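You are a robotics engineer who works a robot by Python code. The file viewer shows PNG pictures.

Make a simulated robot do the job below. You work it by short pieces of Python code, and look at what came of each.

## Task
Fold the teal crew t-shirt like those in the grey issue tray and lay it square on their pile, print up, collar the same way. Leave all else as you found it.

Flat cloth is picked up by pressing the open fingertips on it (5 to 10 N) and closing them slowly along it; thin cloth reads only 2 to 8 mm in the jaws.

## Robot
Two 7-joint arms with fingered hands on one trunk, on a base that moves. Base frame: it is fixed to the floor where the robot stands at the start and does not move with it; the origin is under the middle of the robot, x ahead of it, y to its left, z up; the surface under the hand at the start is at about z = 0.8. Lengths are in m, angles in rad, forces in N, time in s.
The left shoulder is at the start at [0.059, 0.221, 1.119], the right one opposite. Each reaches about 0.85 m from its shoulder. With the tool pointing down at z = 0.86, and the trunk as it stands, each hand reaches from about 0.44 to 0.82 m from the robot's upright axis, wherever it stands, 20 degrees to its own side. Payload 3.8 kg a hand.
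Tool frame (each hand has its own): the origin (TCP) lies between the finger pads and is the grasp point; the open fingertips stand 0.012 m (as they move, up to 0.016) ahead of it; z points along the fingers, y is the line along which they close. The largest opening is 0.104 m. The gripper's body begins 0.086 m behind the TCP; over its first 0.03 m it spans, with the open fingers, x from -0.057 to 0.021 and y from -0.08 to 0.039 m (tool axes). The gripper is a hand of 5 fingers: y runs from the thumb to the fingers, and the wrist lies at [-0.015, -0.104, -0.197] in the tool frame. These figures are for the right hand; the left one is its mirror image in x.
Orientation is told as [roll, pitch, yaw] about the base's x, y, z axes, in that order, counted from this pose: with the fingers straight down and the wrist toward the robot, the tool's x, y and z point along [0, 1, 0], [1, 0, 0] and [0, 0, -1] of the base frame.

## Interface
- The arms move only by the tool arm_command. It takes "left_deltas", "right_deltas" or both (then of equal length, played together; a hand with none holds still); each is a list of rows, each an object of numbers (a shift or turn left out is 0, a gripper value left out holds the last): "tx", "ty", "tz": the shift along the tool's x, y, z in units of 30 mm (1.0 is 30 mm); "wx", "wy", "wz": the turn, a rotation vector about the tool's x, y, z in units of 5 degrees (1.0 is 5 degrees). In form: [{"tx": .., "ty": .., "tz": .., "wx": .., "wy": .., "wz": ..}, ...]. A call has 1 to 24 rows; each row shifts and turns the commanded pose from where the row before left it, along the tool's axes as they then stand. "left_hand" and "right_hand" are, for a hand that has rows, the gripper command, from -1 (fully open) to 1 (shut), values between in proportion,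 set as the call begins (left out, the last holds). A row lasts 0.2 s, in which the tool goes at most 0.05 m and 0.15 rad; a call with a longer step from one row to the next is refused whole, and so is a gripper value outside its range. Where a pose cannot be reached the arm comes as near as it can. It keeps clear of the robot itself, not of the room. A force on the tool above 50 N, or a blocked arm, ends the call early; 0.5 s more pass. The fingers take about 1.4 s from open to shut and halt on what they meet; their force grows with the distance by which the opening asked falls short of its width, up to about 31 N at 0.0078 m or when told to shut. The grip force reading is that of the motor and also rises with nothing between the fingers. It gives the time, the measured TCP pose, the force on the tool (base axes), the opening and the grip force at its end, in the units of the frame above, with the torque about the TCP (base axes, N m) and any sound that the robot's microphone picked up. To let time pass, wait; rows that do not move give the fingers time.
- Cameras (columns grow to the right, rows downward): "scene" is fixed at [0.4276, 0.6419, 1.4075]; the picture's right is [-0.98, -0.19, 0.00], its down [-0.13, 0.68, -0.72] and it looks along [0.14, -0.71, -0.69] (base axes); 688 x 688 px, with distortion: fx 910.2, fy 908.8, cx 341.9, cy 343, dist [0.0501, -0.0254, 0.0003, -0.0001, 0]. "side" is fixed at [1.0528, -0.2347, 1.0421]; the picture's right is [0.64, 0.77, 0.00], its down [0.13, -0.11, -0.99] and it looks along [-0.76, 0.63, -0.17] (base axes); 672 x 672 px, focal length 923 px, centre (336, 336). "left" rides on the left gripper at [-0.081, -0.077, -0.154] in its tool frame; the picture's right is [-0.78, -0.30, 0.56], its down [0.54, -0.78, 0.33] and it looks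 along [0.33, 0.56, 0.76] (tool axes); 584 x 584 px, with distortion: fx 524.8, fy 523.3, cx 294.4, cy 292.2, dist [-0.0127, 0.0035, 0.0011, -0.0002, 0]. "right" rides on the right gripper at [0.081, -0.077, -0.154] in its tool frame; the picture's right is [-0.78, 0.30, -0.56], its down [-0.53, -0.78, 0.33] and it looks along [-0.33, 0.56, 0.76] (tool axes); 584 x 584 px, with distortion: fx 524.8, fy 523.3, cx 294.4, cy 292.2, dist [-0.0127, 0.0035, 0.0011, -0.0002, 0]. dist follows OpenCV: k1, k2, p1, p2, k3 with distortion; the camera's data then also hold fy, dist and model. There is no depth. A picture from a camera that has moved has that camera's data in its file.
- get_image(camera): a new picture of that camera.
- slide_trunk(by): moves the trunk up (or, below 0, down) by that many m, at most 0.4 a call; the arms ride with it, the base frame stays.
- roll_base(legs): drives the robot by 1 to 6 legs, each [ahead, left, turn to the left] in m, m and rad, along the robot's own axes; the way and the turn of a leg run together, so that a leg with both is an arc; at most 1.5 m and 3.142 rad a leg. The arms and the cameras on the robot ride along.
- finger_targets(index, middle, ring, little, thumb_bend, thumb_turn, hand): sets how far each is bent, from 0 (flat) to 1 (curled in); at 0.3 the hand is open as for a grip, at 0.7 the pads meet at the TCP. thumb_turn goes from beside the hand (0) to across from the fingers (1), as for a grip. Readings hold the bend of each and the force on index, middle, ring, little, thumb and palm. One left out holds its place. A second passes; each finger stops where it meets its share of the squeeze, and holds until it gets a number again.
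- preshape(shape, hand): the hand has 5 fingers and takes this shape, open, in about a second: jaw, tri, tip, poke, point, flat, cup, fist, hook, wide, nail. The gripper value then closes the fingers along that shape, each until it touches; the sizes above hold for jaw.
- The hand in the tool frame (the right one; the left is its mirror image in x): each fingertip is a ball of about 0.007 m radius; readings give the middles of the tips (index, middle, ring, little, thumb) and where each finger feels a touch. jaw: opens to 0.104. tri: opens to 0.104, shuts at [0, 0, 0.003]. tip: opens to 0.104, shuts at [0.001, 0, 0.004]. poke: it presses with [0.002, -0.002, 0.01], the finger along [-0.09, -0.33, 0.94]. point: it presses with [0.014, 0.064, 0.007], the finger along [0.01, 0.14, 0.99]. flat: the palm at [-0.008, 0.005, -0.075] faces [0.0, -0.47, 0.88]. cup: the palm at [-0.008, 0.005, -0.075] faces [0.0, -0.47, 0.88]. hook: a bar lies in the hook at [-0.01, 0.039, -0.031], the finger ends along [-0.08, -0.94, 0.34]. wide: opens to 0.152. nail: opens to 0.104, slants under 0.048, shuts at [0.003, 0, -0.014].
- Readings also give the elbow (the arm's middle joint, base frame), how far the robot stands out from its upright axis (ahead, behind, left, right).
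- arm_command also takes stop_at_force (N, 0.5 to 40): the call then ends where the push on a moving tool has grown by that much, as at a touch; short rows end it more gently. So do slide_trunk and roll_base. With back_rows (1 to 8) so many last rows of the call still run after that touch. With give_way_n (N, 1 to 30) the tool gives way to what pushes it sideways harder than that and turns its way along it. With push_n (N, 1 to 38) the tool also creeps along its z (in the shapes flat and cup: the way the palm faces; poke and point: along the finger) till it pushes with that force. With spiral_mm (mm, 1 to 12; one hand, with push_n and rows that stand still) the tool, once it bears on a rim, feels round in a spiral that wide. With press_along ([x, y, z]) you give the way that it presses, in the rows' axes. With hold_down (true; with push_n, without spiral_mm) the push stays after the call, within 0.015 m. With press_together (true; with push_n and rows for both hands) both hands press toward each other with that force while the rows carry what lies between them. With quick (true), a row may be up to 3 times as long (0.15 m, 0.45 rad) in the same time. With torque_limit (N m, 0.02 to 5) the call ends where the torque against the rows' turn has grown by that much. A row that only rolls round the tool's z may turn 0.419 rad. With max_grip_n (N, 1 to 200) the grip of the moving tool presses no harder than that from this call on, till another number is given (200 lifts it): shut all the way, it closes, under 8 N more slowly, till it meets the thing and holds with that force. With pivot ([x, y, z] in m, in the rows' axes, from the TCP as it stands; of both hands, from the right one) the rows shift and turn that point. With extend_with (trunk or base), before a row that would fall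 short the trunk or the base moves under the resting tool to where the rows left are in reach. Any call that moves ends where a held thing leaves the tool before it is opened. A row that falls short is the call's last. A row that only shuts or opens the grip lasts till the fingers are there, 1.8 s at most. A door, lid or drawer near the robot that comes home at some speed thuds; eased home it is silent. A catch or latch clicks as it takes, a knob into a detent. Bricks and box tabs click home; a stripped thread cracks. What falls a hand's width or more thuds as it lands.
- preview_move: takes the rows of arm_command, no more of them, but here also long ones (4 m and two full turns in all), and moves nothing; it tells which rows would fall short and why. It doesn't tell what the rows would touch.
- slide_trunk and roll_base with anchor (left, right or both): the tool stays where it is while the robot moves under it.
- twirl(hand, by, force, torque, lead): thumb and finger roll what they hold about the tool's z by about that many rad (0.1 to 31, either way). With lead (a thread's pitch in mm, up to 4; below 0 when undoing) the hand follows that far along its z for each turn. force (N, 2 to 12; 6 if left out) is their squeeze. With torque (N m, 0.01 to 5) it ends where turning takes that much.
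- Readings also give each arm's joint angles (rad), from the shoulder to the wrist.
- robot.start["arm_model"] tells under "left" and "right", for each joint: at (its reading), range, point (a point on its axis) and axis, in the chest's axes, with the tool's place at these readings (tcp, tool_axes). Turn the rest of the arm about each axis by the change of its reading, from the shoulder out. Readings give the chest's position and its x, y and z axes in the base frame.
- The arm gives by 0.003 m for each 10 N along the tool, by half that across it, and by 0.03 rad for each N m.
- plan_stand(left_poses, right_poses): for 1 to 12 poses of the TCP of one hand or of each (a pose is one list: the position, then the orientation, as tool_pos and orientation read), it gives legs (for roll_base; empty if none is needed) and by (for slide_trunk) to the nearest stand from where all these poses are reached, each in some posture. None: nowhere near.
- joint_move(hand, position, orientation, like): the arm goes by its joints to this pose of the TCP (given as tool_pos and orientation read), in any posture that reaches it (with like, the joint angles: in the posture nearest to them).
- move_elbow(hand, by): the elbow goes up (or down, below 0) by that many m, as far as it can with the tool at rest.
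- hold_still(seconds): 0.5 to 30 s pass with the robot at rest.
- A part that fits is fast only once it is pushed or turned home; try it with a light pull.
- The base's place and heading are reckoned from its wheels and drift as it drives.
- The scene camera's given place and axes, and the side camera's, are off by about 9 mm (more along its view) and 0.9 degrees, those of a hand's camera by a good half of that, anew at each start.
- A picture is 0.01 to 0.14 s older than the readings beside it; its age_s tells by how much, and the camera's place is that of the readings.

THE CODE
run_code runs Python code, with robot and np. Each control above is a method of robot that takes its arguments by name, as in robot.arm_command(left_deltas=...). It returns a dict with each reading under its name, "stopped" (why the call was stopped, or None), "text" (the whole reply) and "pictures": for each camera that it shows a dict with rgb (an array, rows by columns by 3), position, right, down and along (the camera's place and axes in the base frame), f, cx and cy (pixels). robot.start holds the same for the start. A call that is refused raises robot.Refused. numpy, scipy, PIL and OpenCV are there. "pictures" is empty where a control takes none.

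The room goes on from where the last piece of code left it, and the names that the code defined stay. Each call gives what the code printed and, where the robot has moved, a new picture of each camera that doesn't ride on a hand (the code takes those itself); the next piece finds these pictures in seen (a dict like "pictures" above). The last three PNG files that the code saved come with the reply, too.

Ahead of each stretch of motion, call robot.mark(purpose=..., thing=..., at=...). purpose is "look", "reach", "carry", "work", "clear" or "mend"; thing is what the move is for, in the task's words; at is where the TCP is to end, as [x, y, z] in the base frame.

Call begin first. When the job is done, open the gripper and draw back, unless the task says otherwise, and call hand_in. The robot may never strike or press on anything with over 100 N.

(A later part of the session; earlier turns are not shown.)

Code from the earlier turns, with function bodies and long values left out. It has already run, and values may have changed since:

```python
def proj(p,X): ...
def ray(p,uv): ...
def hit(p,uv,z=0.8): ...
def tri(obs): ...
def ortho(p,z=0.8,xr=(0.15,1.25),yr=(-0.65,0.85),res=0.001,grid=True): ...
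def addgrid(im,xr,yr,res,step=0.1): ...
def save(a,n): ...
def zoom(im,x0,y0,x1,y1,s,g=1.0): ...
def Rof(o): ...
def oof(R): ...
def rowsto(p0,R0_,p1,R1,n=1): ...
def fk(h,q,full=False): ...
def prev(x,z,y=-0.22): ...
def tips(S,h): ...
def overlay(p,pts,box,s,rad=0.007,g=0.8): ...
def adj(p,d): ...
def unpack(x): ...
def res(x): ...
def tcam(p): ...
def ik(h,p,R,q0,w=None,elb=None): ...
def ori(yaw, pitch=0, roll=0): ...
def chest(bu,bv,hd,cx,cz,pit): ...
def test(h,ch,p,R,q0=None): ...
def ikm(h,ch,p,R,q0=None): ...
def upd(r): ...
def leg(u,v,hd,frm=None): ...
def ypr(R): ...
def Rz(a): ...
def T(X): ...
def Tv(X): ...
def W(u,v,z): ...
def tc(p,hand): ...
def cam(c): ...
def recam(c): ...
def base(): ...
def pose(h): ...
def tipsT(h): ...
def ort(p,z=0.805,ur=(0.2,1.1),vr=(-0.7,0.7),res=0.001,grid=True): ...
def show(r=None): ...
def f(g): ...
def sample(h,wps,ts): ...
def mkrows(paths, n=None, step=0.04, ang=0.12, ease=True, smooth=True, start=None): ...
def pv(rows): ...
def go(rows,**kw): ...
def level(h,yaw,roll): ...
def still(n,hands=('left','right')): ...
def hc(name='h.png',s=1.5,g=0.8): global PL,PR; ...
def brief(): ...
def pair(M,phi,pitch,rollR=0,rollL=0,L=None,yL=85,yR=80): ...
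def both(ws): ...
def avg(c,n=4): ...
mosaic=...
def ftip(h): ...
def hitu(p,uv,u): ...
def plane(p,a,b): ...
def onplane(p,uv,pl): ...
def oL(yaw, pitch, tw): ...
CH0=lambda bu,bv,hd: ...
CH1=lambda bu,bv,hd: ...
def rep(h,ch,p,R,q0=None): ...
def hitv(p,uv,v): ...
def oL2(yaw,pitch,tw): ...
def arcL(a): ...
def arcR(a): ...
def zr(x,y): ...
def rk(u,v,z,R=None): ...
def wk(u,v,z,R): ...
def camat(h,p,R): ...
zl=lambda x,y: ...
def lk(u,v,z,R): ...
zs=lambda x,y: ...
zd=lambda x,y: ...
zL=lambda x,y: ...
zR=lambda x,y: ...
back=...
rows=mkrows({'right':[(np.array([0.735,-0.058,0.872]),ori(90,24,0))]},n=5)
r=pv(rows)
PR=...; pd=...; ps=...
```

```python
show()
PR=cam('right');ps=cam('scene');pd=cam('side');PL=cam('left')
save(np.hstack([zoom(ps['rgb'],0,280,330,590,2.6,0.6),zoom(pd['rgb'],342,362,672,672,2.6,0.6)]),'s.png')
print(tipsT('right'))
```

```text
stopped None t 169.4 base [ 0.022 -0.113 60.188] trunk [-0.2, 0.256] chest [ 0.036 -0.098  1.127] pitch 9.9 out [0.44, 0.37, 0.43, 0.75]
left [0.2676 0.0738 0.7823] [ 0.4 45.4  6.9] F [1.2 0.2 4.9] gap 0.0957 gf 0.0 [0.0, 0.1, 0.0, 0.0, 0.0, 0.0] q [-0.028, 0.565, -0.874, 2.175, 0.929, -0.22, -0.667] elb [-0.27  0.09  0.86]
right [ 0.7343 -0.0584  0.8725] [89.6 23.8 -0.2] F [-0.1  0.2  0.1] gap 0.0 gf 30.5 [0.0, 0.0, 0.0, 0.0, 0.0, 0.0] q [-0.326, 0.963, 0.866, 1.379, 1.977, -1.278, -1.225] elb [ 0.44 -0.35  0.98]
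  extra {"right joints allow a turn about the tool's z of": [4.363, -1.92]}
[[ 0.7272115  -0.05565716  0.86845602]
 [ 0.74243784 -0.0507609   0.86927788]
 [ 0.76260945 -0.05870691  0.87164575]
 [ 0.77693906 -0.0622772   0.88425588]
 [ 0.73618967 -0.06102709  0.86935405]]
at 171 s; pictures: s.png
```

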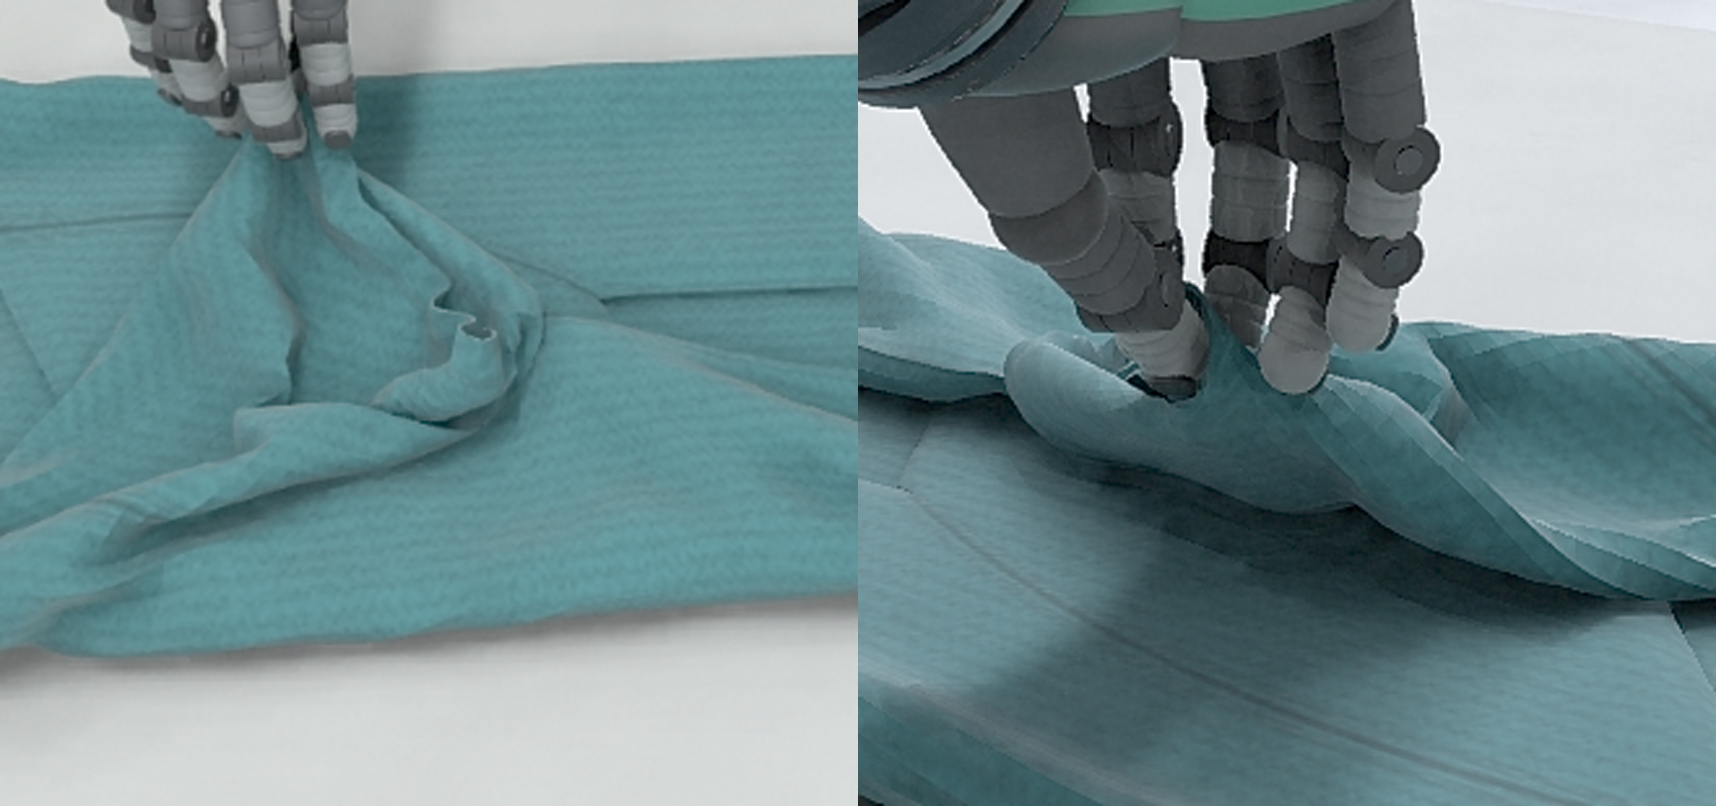

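```python
pr,Rr=pose('right')
rows=mkrows({'right':[(np.array([0.732,-0.055,0.90]),ori(80,12,0)),(np.array([0.725,-0.045,0.915]),ori(66,2,0))]},step=0.02,n=6)
rows['right_deltas']=[{'tx':0.0}]*3+rows['right_deltas']
r=pv(rows)
if 'every row' in r['text']:
    go(rows,right_hand=0.1)
    PR=cam('right');ps=cam('scene');pd=cam('side');PL=cam('left')
    save(mosaic([ps,PR],z=0.815,vr=(-0.3,0.3),ur=(0.2,1.0)),'m.png')
    save(np.hstack([zoom(ps['rgb'],0,280,330,590,2.6,0.6),zoom(pd['rgb'],342,362,672,672,2.6,0.6)]),'s.png')
    save(zoom(PR['rgb'],0,0,584,584,2.2,0.6),'h.png')
```

```text
9 rows: ['every row is in reach']
stopped None t 174.2 base [ 0.022 -0.113 60.188] trunk [-0.2, 0.256] chest [ 0.036 -0.098  1.127] pitch 9.8 out [0.47, 0.37, 0.43, 0.64]
left [0.2678 0.0737 0.7825] [ 0.4 45.4  6.9] F [0.8 0.4 5.8] gap 0.0957 gf 0.1 [0.0, 0.1, 0.1, 0.1, 0.1, 0.1] q [-0.028, 0.565, -0.874, 2.173, 0.93, -0.218, -0.667] elb [-0.27  0.09  0.86]
right [ 0.7248 -0.0456  0.9145] [65.9  1.9  0.3] F [-0.1 -0.2  0.3] gap 0.0471 gf 0.0 [0.0, 0.0, 0.0, 0.0, 0.0, 0.0] q [-0.616, 1.108, 1.056, 1.744, 1.503, -1.182, -0.354] elb [ 0.45 -0.36  1.03]
  extra {"right joints allow a turn about the tool's z of": [3.316, -2.618]}
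at 174 s; pictures: scene, side, m.png, s.png, h.png
```

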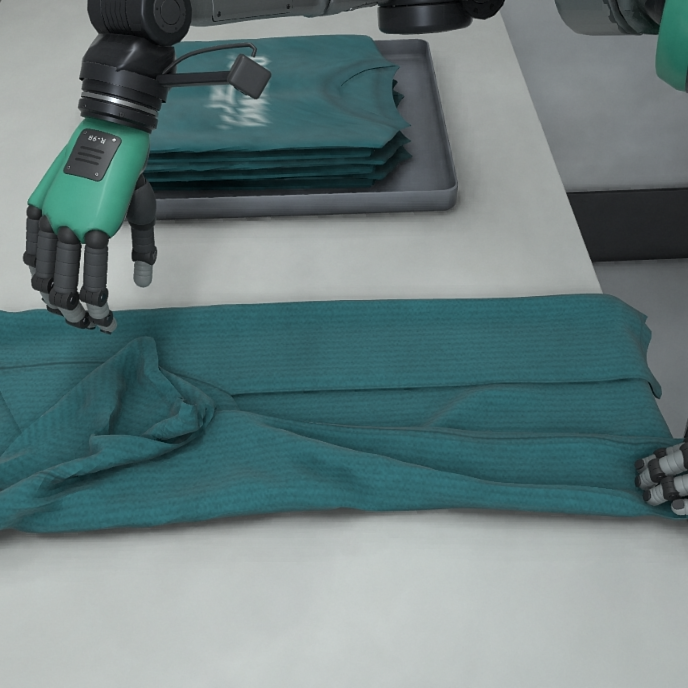

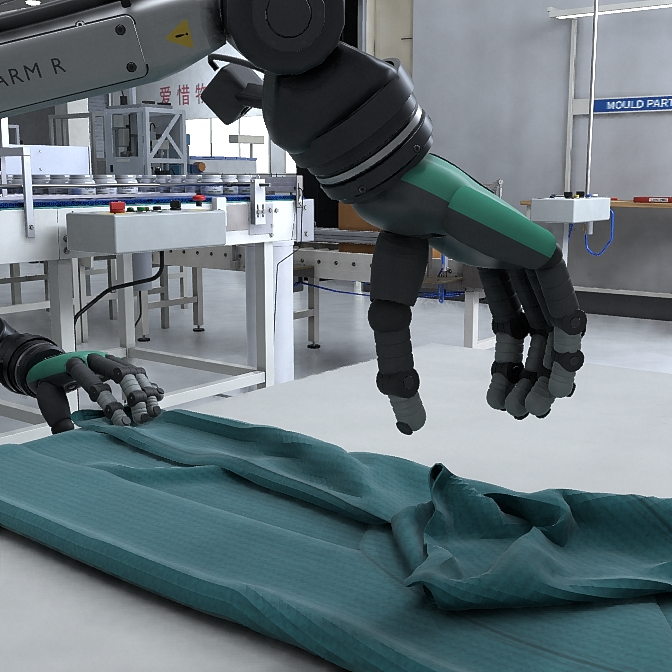

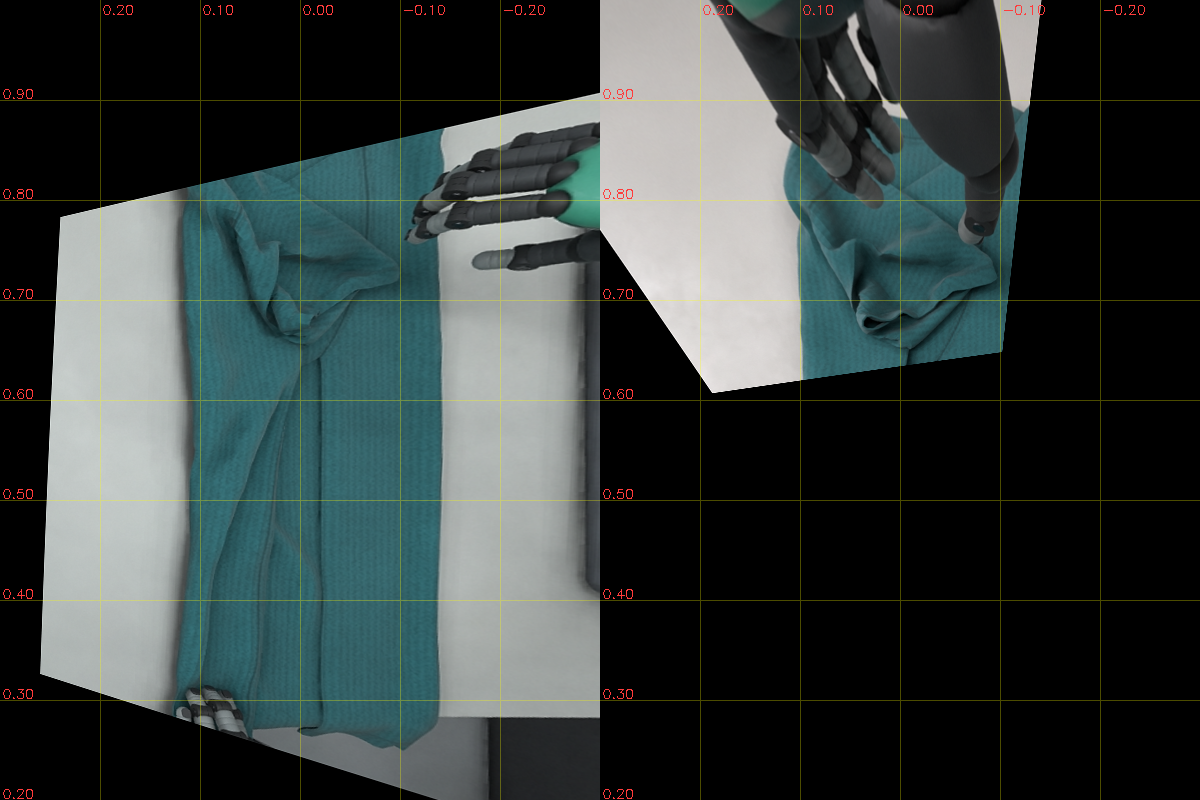

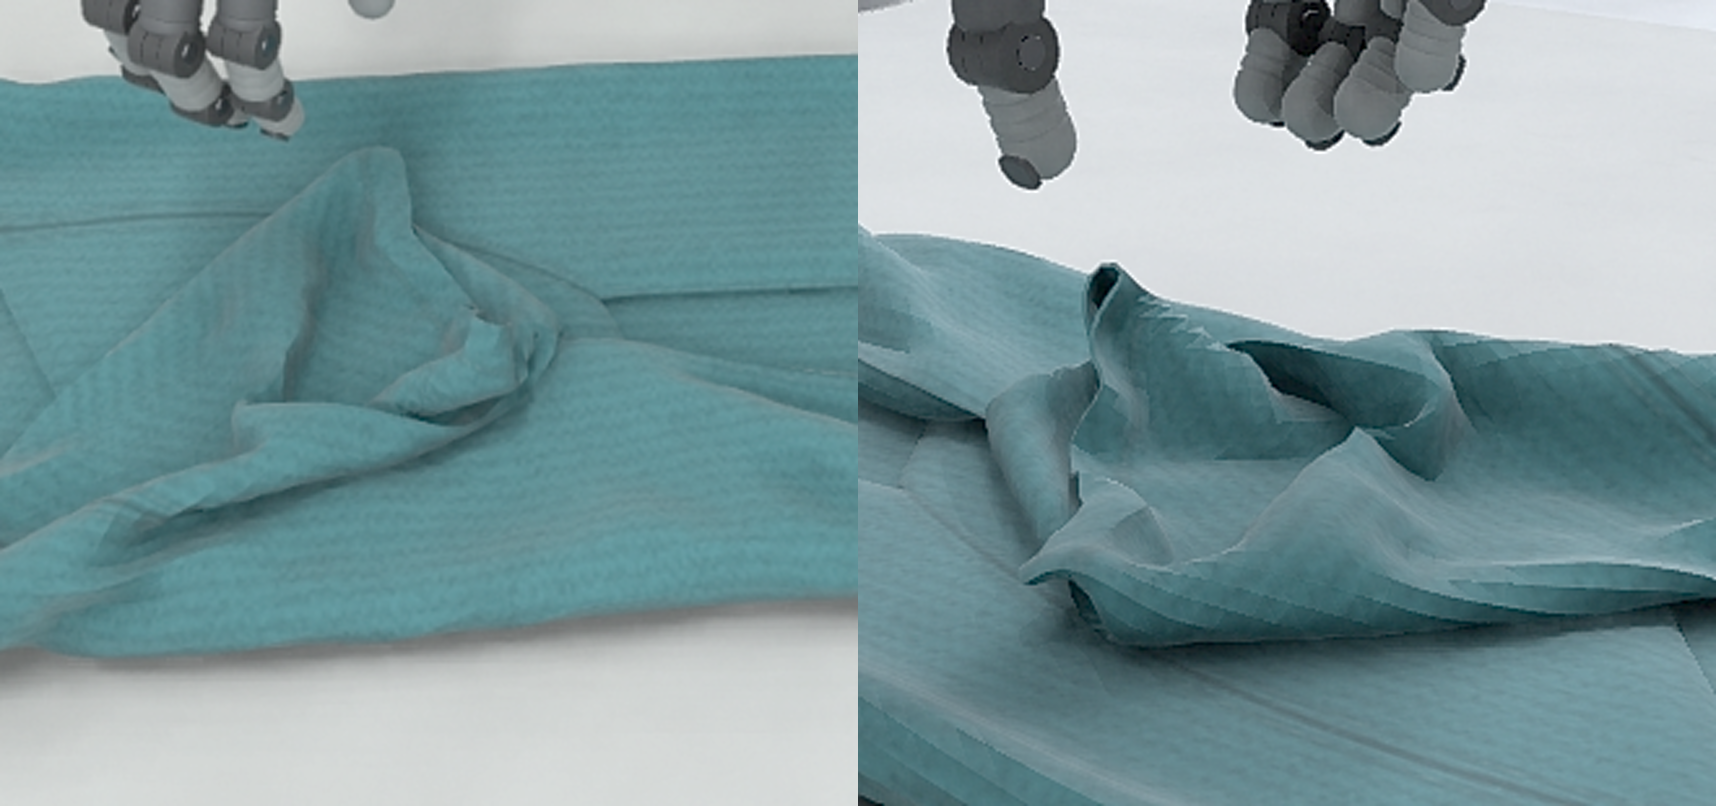

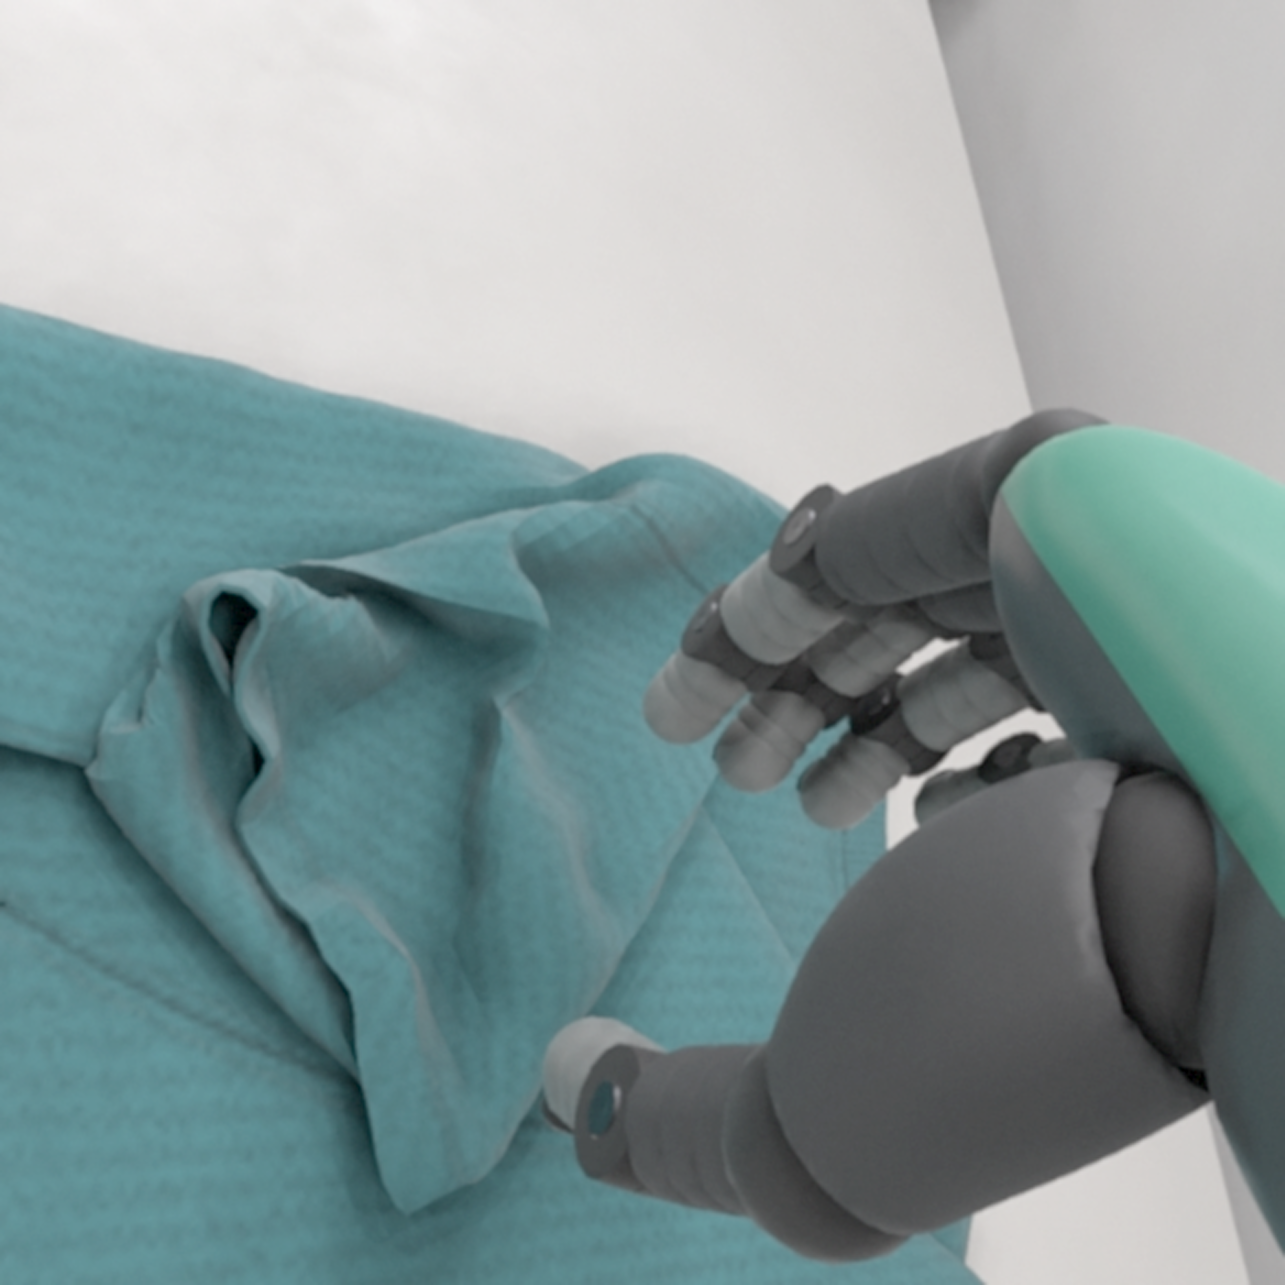

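```python
Xc,e=tri([(PR,(105.5,269)),(pd,(437,464)),(ps,(186.5,401))]);print(Xc,e)
print('edge low',tri([(PR,(240/2.2,830/2.2)),(pd,((1072-858)/2.6+342,440/2.6+362))]))
print('armpit',tri([(PR,(92/2.2,768/2.2)),(pd,((988-858)/2.6+342,418/2.6+362))]))
print('tip',tri([(PR,(410/2.2,1212/2.2)),(pd,((1022-858)/2.6+342,580/2.6+362))]))
print('pleat',tri([(PR,(520/2.2,540/2.2)),(pd,((1430-858)/2.6+342,335/2.6+362)),(ps,(240/2.6,280+403/2.6))]))
for yw,pt,rl in [(25,10,0),(30,10,-10),(35,10,0)]:
    w=[(Xc+np.array([0,0,0.04]),ori(yw+10,pt,rl)),(Xc+np.array([0,0,-0.012]),ori(yw,pt,rl)),(np.array([0.64,-0.02,0.855]),ori(yw,25,rl)),(np.array([0.622,-0.045,0.835]),ori(yw,40,rl))]
    pv(mkrows({'right':w},step=0.03))
```

```text
[0.6713698  0.02113624 0.85380399] [array([ 9.9, -5.7]), array([-3.6,  4. ]), array([ 2.4, -1.1])]
edge low (array([ 0.68444667, -0.01843454,  0.82526988]), [array([ 9.4, -6.7]), array([-7.8,  3. ])])
armpit (array([ 0.65484497, -0.00779547,  0.82077574]), [array([ 8.6, -5.6]), array([-6.3,  2.1])])
tip (array([ 0.7208108 , -0.09359988,  0.82970142]), [array([ 7.5, -7.2]), array([-7.7,  2.4])])
pleat (array([0.74306083, 0.05143827, 0.84560596]), [array([10.6,  1.2]), array([-3.5, -0.1]), array([4.5, 3.1])])
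12 rows: ['every row is in reach']
12 rows: ['every row is in reach']
11 rows: ['every row is in reach']
at 174 s; pictures: scene, side
```

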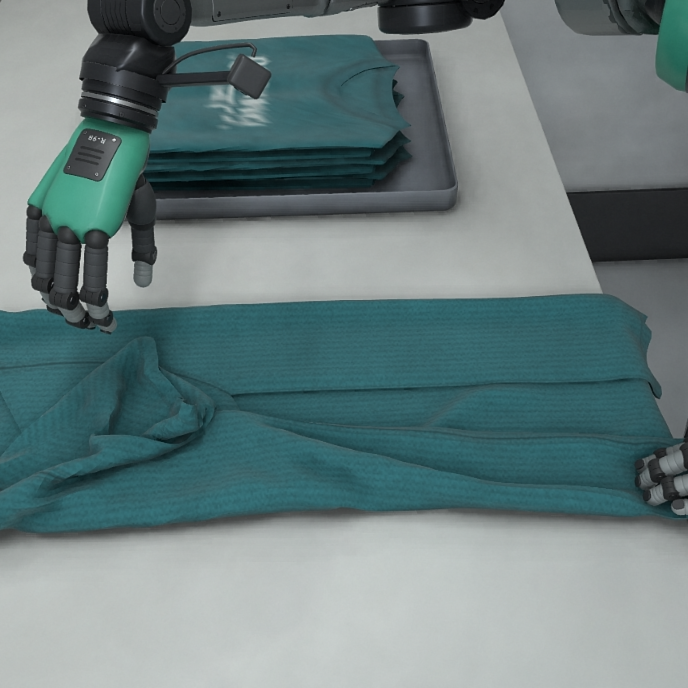

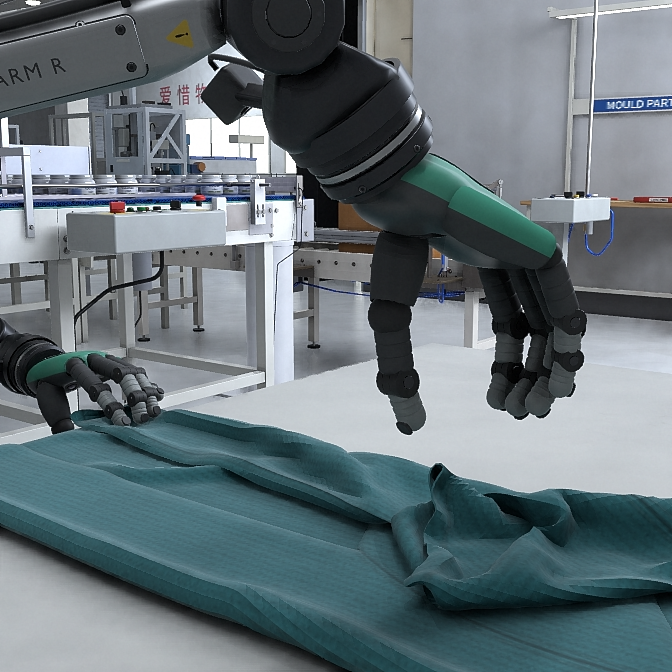

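```python
Xh=hit(PR,(105.5,269),0.854);print(Xh)
Rq=ori(33,4,0)
tp=np.array([Xh[0]+0.002,Xh[1]+0.001,0.845])
rows=mkrows({'right':[(tp+np.array([0.003,-0.003,0.04]),ori(40,4,0)),(tp,Rq)]},step=0.025)
r=pv(rows)
if 'every row' in r['text']:
    robot.mark(purpose='mend',thing='teal crew t-shirt: lay the lower cuff corner flat',at=W(*tp).tolist())
    go(rows,right_hand=0.15)
    PR=cam('right');ps=cam('scene');pd=cam('side')
    print(tipsT('right'))
    save(zoom(PR['rgb'],100,200,484,584,3,0.6),'h.png')
    save(np.hstack([zoom(ps['rgb'],80,320,280,490,4.2,0.6),zoom(pd['rgb'],360,400,560,570,4.2,0.6)]),'s.png')
```

```text
[0.66730998 0.01739273 0.854     ]
7 rows: ['every row is in reach']
stopped None t 176.0 base [ 0.022 -0.113 60.188] trunk [-0.2, 0.256] chest [ 0.036 -0.098  1.126] pitch 9.9 out [0.49, 0.37, 0.43, 0.56]
left [0.2678 0.0737 0.7824] [ 0.4 45.4  6.9] F [0.8 0.4 5.6] gap 0.0957 gf 0.0 [0.0, 0.0, 0.1, 0.1, 0.1, 0.0] q [-0.03, 0.564, -0.871, 2.175, 0.927, -0.222, -0.665] elb [-0.27  0.09  0.86]
right [0.6694 0.0193 0.8456] [33.3  4.5 -0.1] F [ 0.1 -0.   0.3] gap 0.0441 gf 0.0 [0.1, 0.0, 0.0, 0.0, 0.0, 0.1] q [-0.717, 1.154, 0.784, 2.107, 0.763, -1.042, 0.836] elb [ 0.46 -0.36  1.04]
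  extra {"right joints allow a turn about the tool's z of": [2.269, -3.491]}
[[0.69102784 0.04033866 0.84320875]
 [0.69998771 0.0258838  0.84364216]
 [0.71018201 0.01342629 0.84765424]
 [0.71887353 0.00091885 0.86039438]
 [0.64444862 0.00320955 0.83976563]]
at 176 s; pictures: scene, side, h.png, s.png
```

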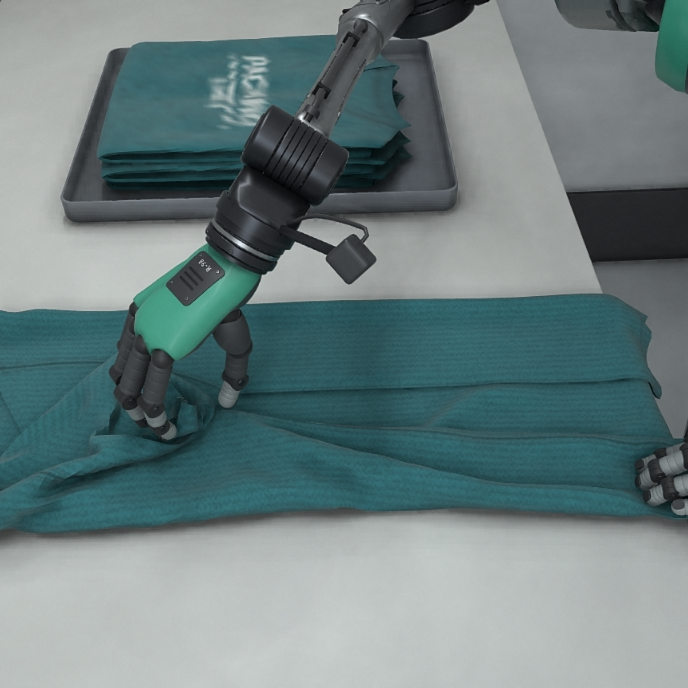

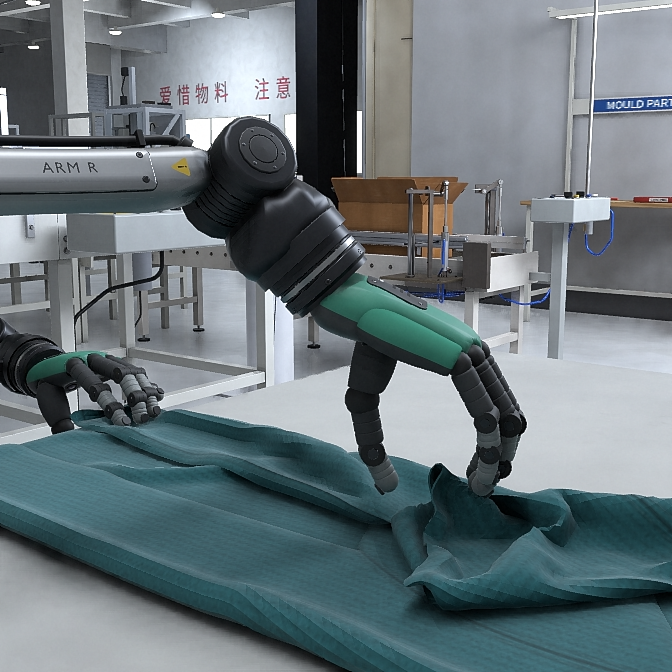

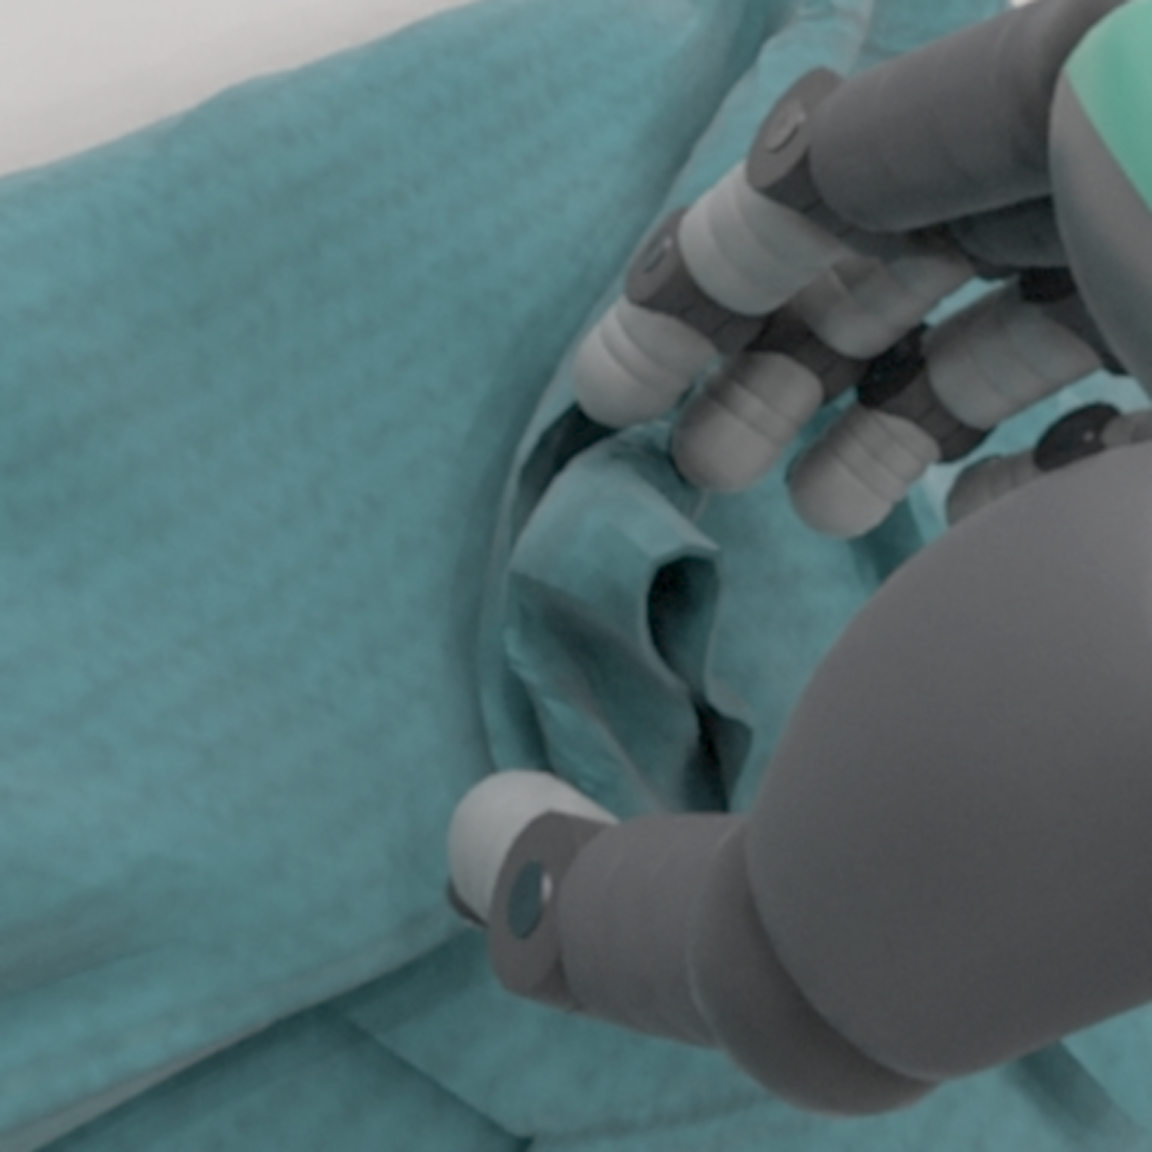

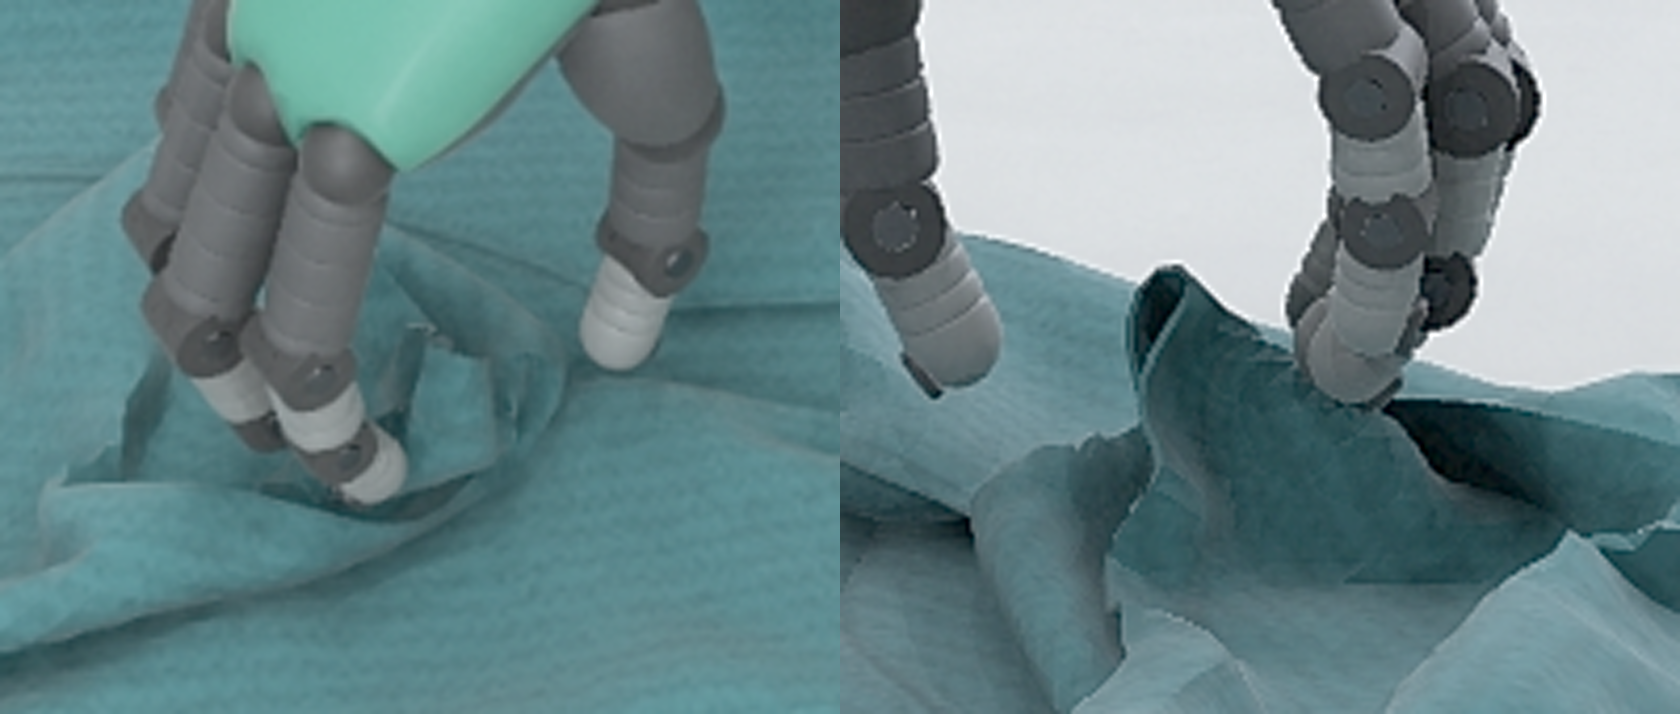

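```python
pr,Rr=pose('right')
rows=mkrows({'right':[(pr+np.array([0.001,-0.002,-0.001]),Rr)]},n=1,ease=False);rows['right_deltas']+=[{'tx':0.0}]*5
go(rows,right_hand=1.0)
rows=mkrows({'right':[(np.array([0.648,-0.012,0.858]),ori(38,10,0)),(np.array([0.63,-0.04,0.845]),ori(42,18,0))]},step=0.015)
r=pv(rows)
if 'every row' in r['text']:
    go(rows)
    PR=cam('right');ps=cam('scene');pd=cam('side')
    save(mosaic([ps,PR],z=0.815,vr=(-0.3,0.3),ur=(0.2,1.0)),'m.png')
    save(np.hstack([zoom(ps['rgb'],0,280,330,590,2.6,0.6),zoom(pd['rgb'],342,362,672,672,2.6,0.6)]),'s.png')
    save(zoom(PR['rgb'],0,0,584,584,2,0.6),'h.png')
```

```text
stopped None t 177.7 base [ 0.022 -0.113 60.188] trunk [-0.2, 0.256] chest [ 0.036 -0.098  1.126] pitch 9.9 out [0.47, 0.37, 0.43, 0.56]
left [0.2679 0.0738 0.7824] [ 0.4 45.4  6.9] F [0.9 0.3 5.9] gap 0.0957 gf 0.0 [0.1, 0.0, 0.0, 0.0, 0.1, 0.1] q [-0.03, 0.564, -0.871, 2.175, 0.927, -0.222, -0.665] elb [-0.27  0.09  0.86]
right [0.6705 0.0169 0.8445] [33.3  4.4 -0.1] F [0.2 0.1 0.4] gap 0.0051 gf 0.1 [0.0, 0.0, 0.1, 0.1, 0.0, 0.0] q [-0.719, 1.147, 0.787, 2.105, 0.764, -1.038, 0.826] elb [ 0.45 -0.37  1.04]
  extra {'left_mean force': [0.73, 0.52, 5.9], 'right_mean force': [0.03, 0.04, 0.39], "right joints allow a turn about the tool's z of": [2.269, -3.491]}
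6 rows: ['every row is in reach']
stopped None t 179.8 base [ 0.022 -0.113 60.188] trunk [-0.2, 0.256] chest [ 0.036 -0.098  1.127] pitch 9.9 out [0.39, 0.37, 0.43, 0.55]
left [0.2676 0.0737 0.7824] [ 0.4 45.4  6.9] F [0.6 0.6 5.7] gap 0.096 gf 0.1 [0.0, 0.0, 0.0, 0.0, 0.0, 0.1] q [-0.028, 0.565, -0.873, 2.175, 0.929, -0.22, -0.665] elb [-0.27  0.09  0.86]
right [ 0.6299 -0.04    0.8447] [42.1 17.8 -0.1] F [0.3 0.3 0.2] gap 0.0 gf 30.9 [0.0, 0.1, 0.1, 0.0, 0.1, 0.0] q [-0.853, 0.642, 0.897, 2.337, 0.702, -0.742, 0.424] elb [ 0.33 -0.42  0.99]
  extra {"right joints allow a turn about the tool's z of": [1.571, -3.665]}
at 180 s; pictures: scene, side, m.png, s.png, h.png
```

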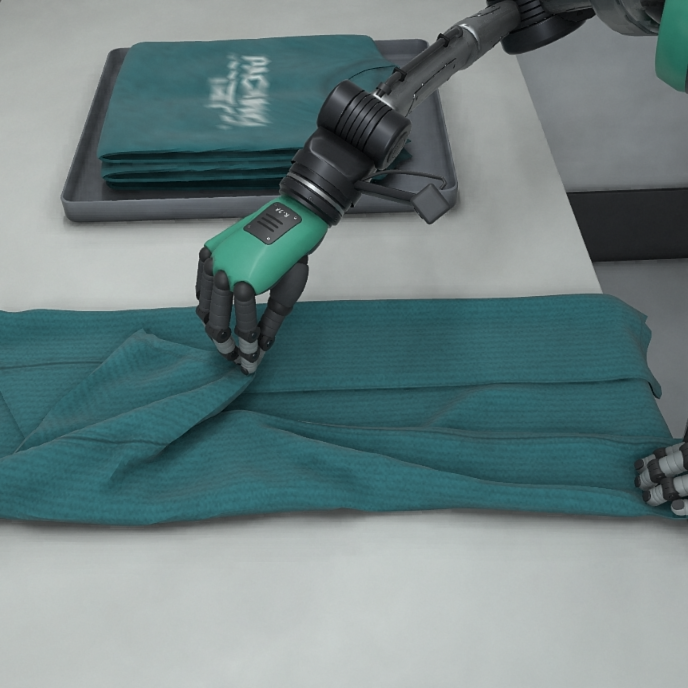

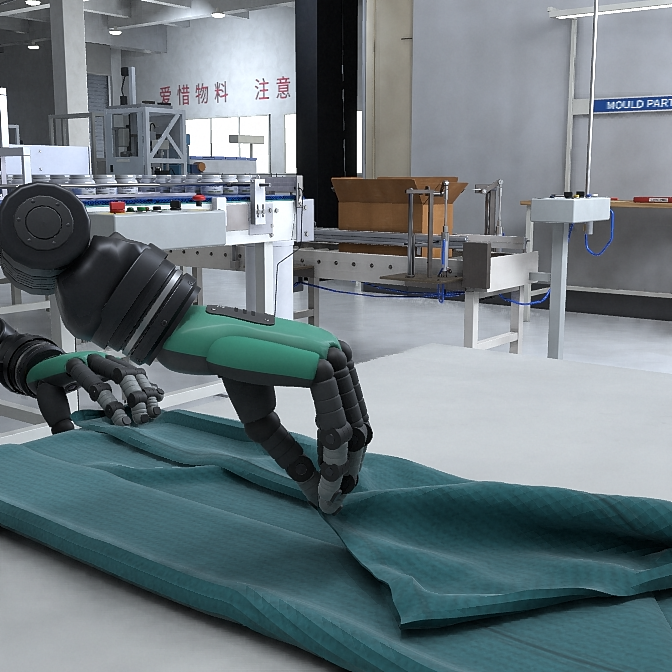

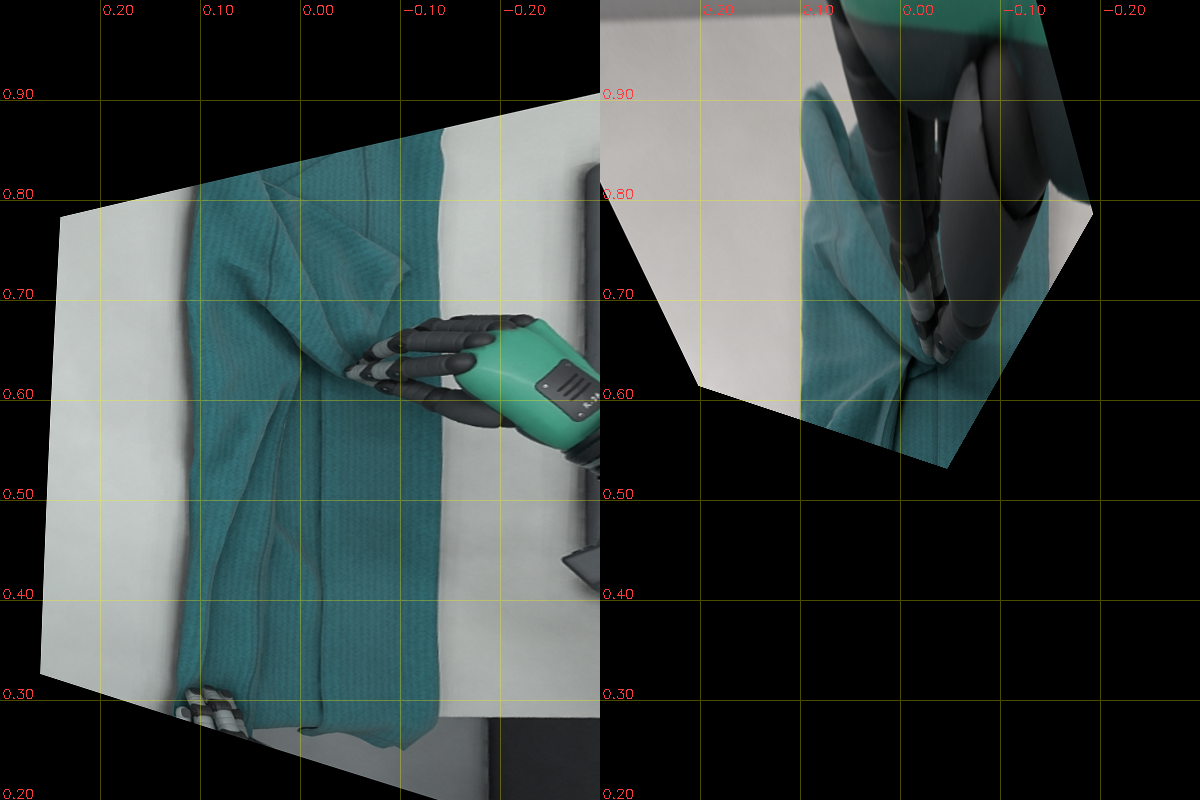

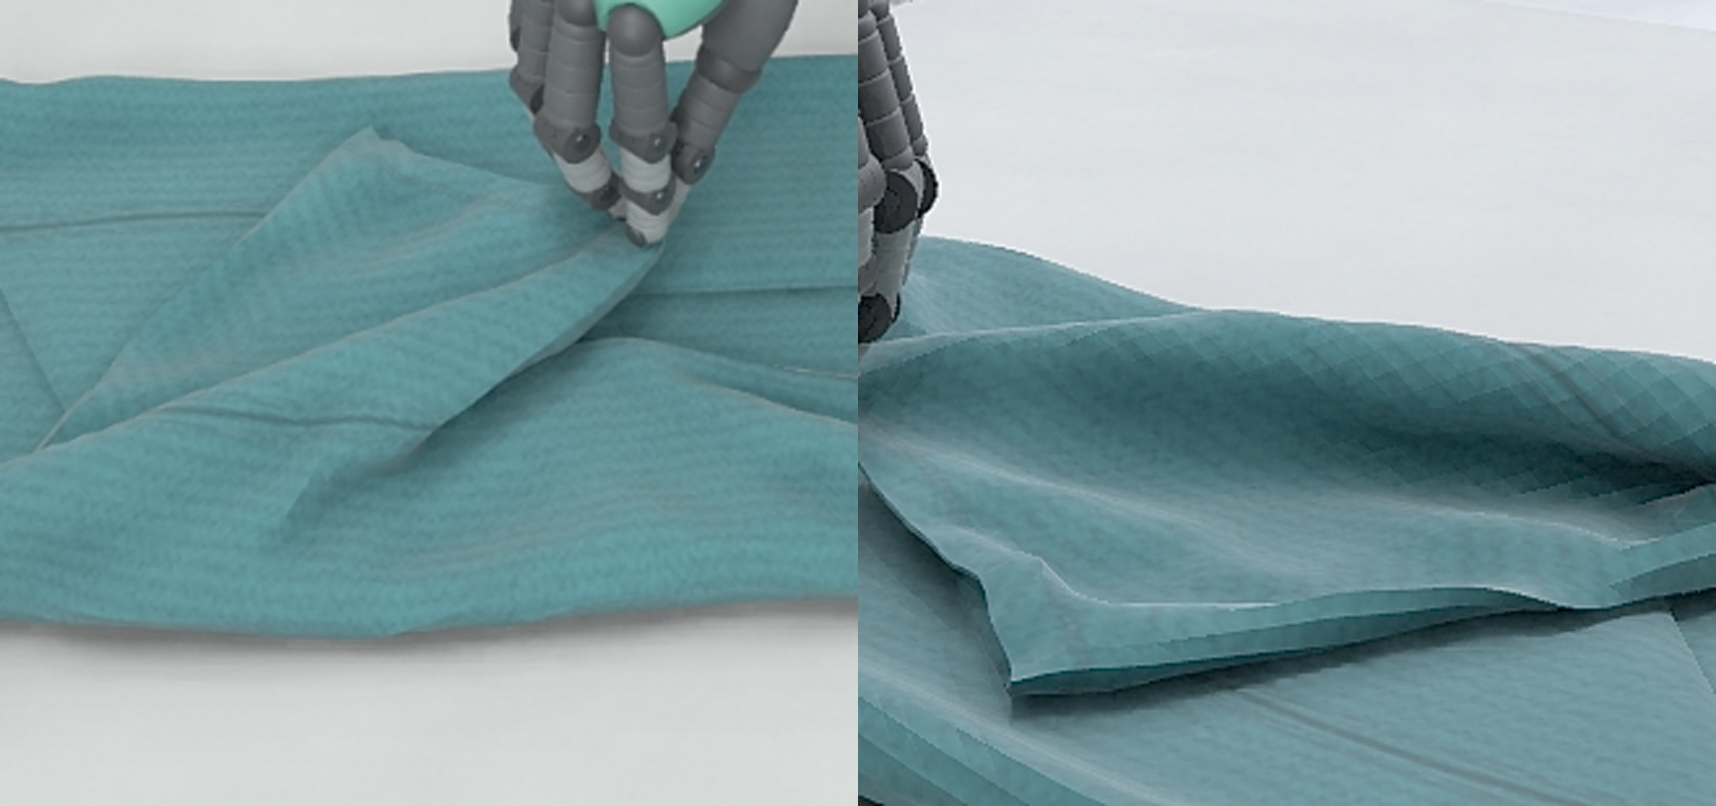

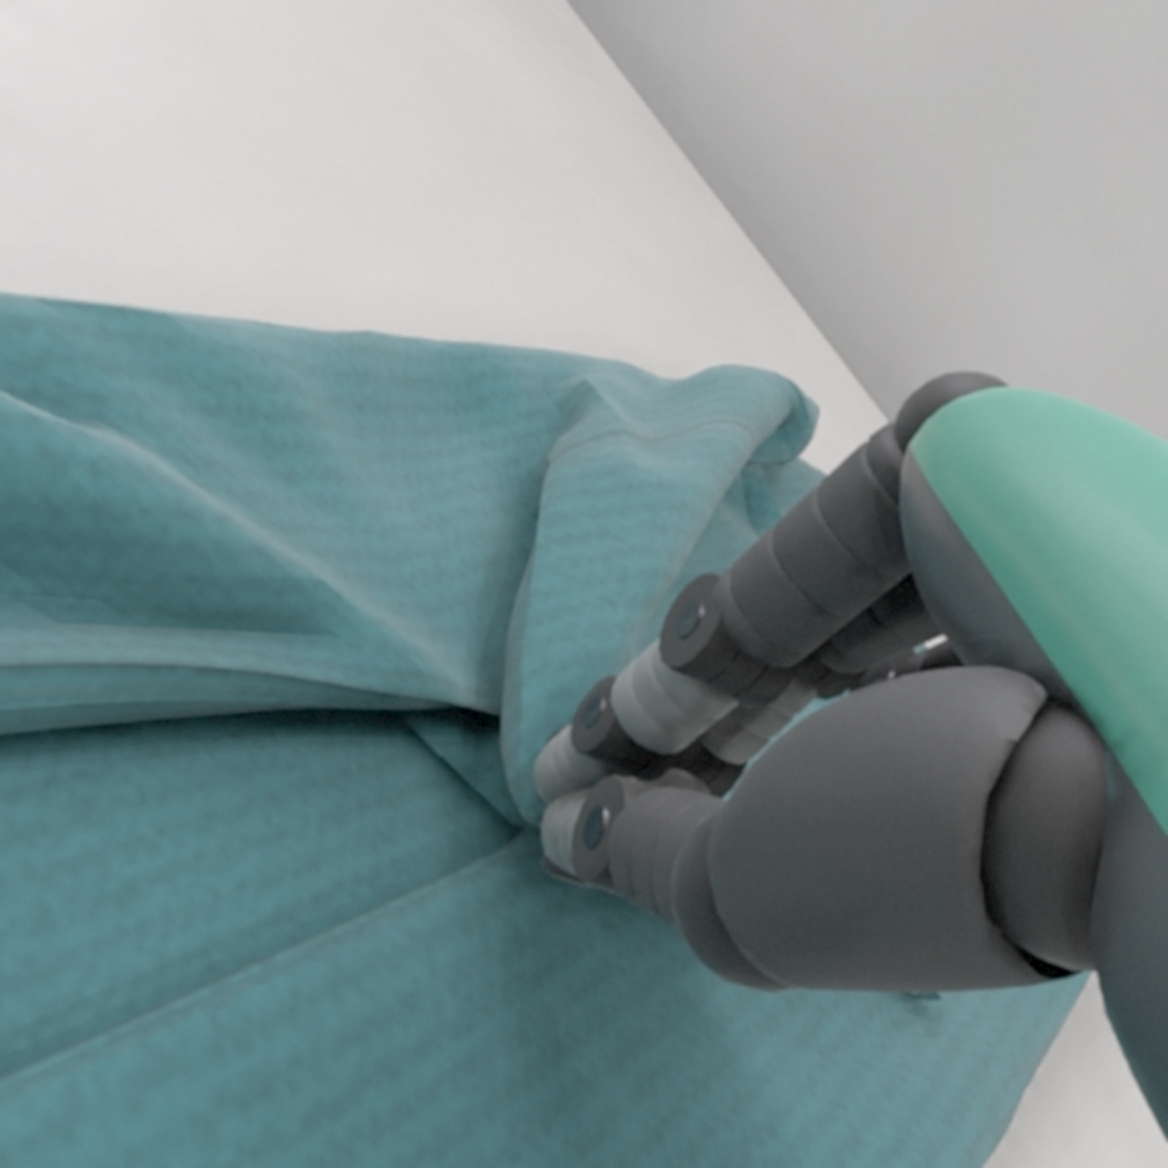

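```python
pr,Rr=pose('right');pl,Rl=pose('left')
rr=mkrows({'right':[(pr+np.array([-0.006,-0.004,0.025]),Rr),(np.array([0.625,-0.03,0.93]),ori(45,10,0))]},n=6)
rr['right_deltas']=[{'tx':0.0}]*3+rr['right_deltas']
rl=mkrows({'left':[(pl+np.array([-0.019,0.011,-0.003]),Rl)]},n=6);rl['left_deltas']=[{'tx':0.0}]*3+rl['left_deltas']
rows={**rr,**rl}
r=pv(rows)
if 'every row' in r['text']:
    go(rows,right_hand=0.35)
    PR=cam('right');ps=cam('scene');pd=cam('side');PL=cam('left')
    save(mosaic([ps,PR],z=0.812,vr=(-0.3,0.3),ur=(0.2,1.0)),'m.png')
    hc('h.png');print(tipsT('left'))
```

```text
9 rows: ['every row is in reach']
stopped None t 183.0 base [ 0.022 -0.113 60.188] trunk [-0.2, 0.256] chest [ 0.036 -0.098  1.126] pitch 9.9 out [0.42, 0.37, 0.46, 0.54]
left [0.2492 0.0839 0.7806] [ 0.1 45.5  6.8] F [ 1.4 -1.3  6.4] gap 0.096 gf 0.1 [0.1, 0.0, 0.0, 0.1, 0.1, 0.0] q [0.014, 0.679, -0.904, 2.201, 1.009, -0.148, -0.67] elb [-0.29  0.11  0.88]
right [ 0.6244 -0.0303  0.9308] [44.5  9.8 -0.1] F [-0.1 -0.1  0.2] gap 0.0345 gf 0.0 [0.0, 0.0, 0.0, 0.0, 0.1, 0.0] q [-0.798, 0.829, 1.175, 2.36, 1.045, -1.127, 0.382] elb [ 0.38 -0.41  1.01]
  extra {"left joints allow a turn about the tool's z of": [0.175, -0.524], "right joints allow a turn about the tool's z of": [1.571, -3.491]}
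[[0.28972001 0.07710984 0.81509371]
 [0.29306339 0.09499411 0.81793355]
 [0.29097624 0.11220442 0.81938233]
 [0.27820439 0.12930302 0.82937072]
 [0.21074052 0.08297768 0.73860928]]
at 183 s; pictures: scene, side, m.png, h.png
```

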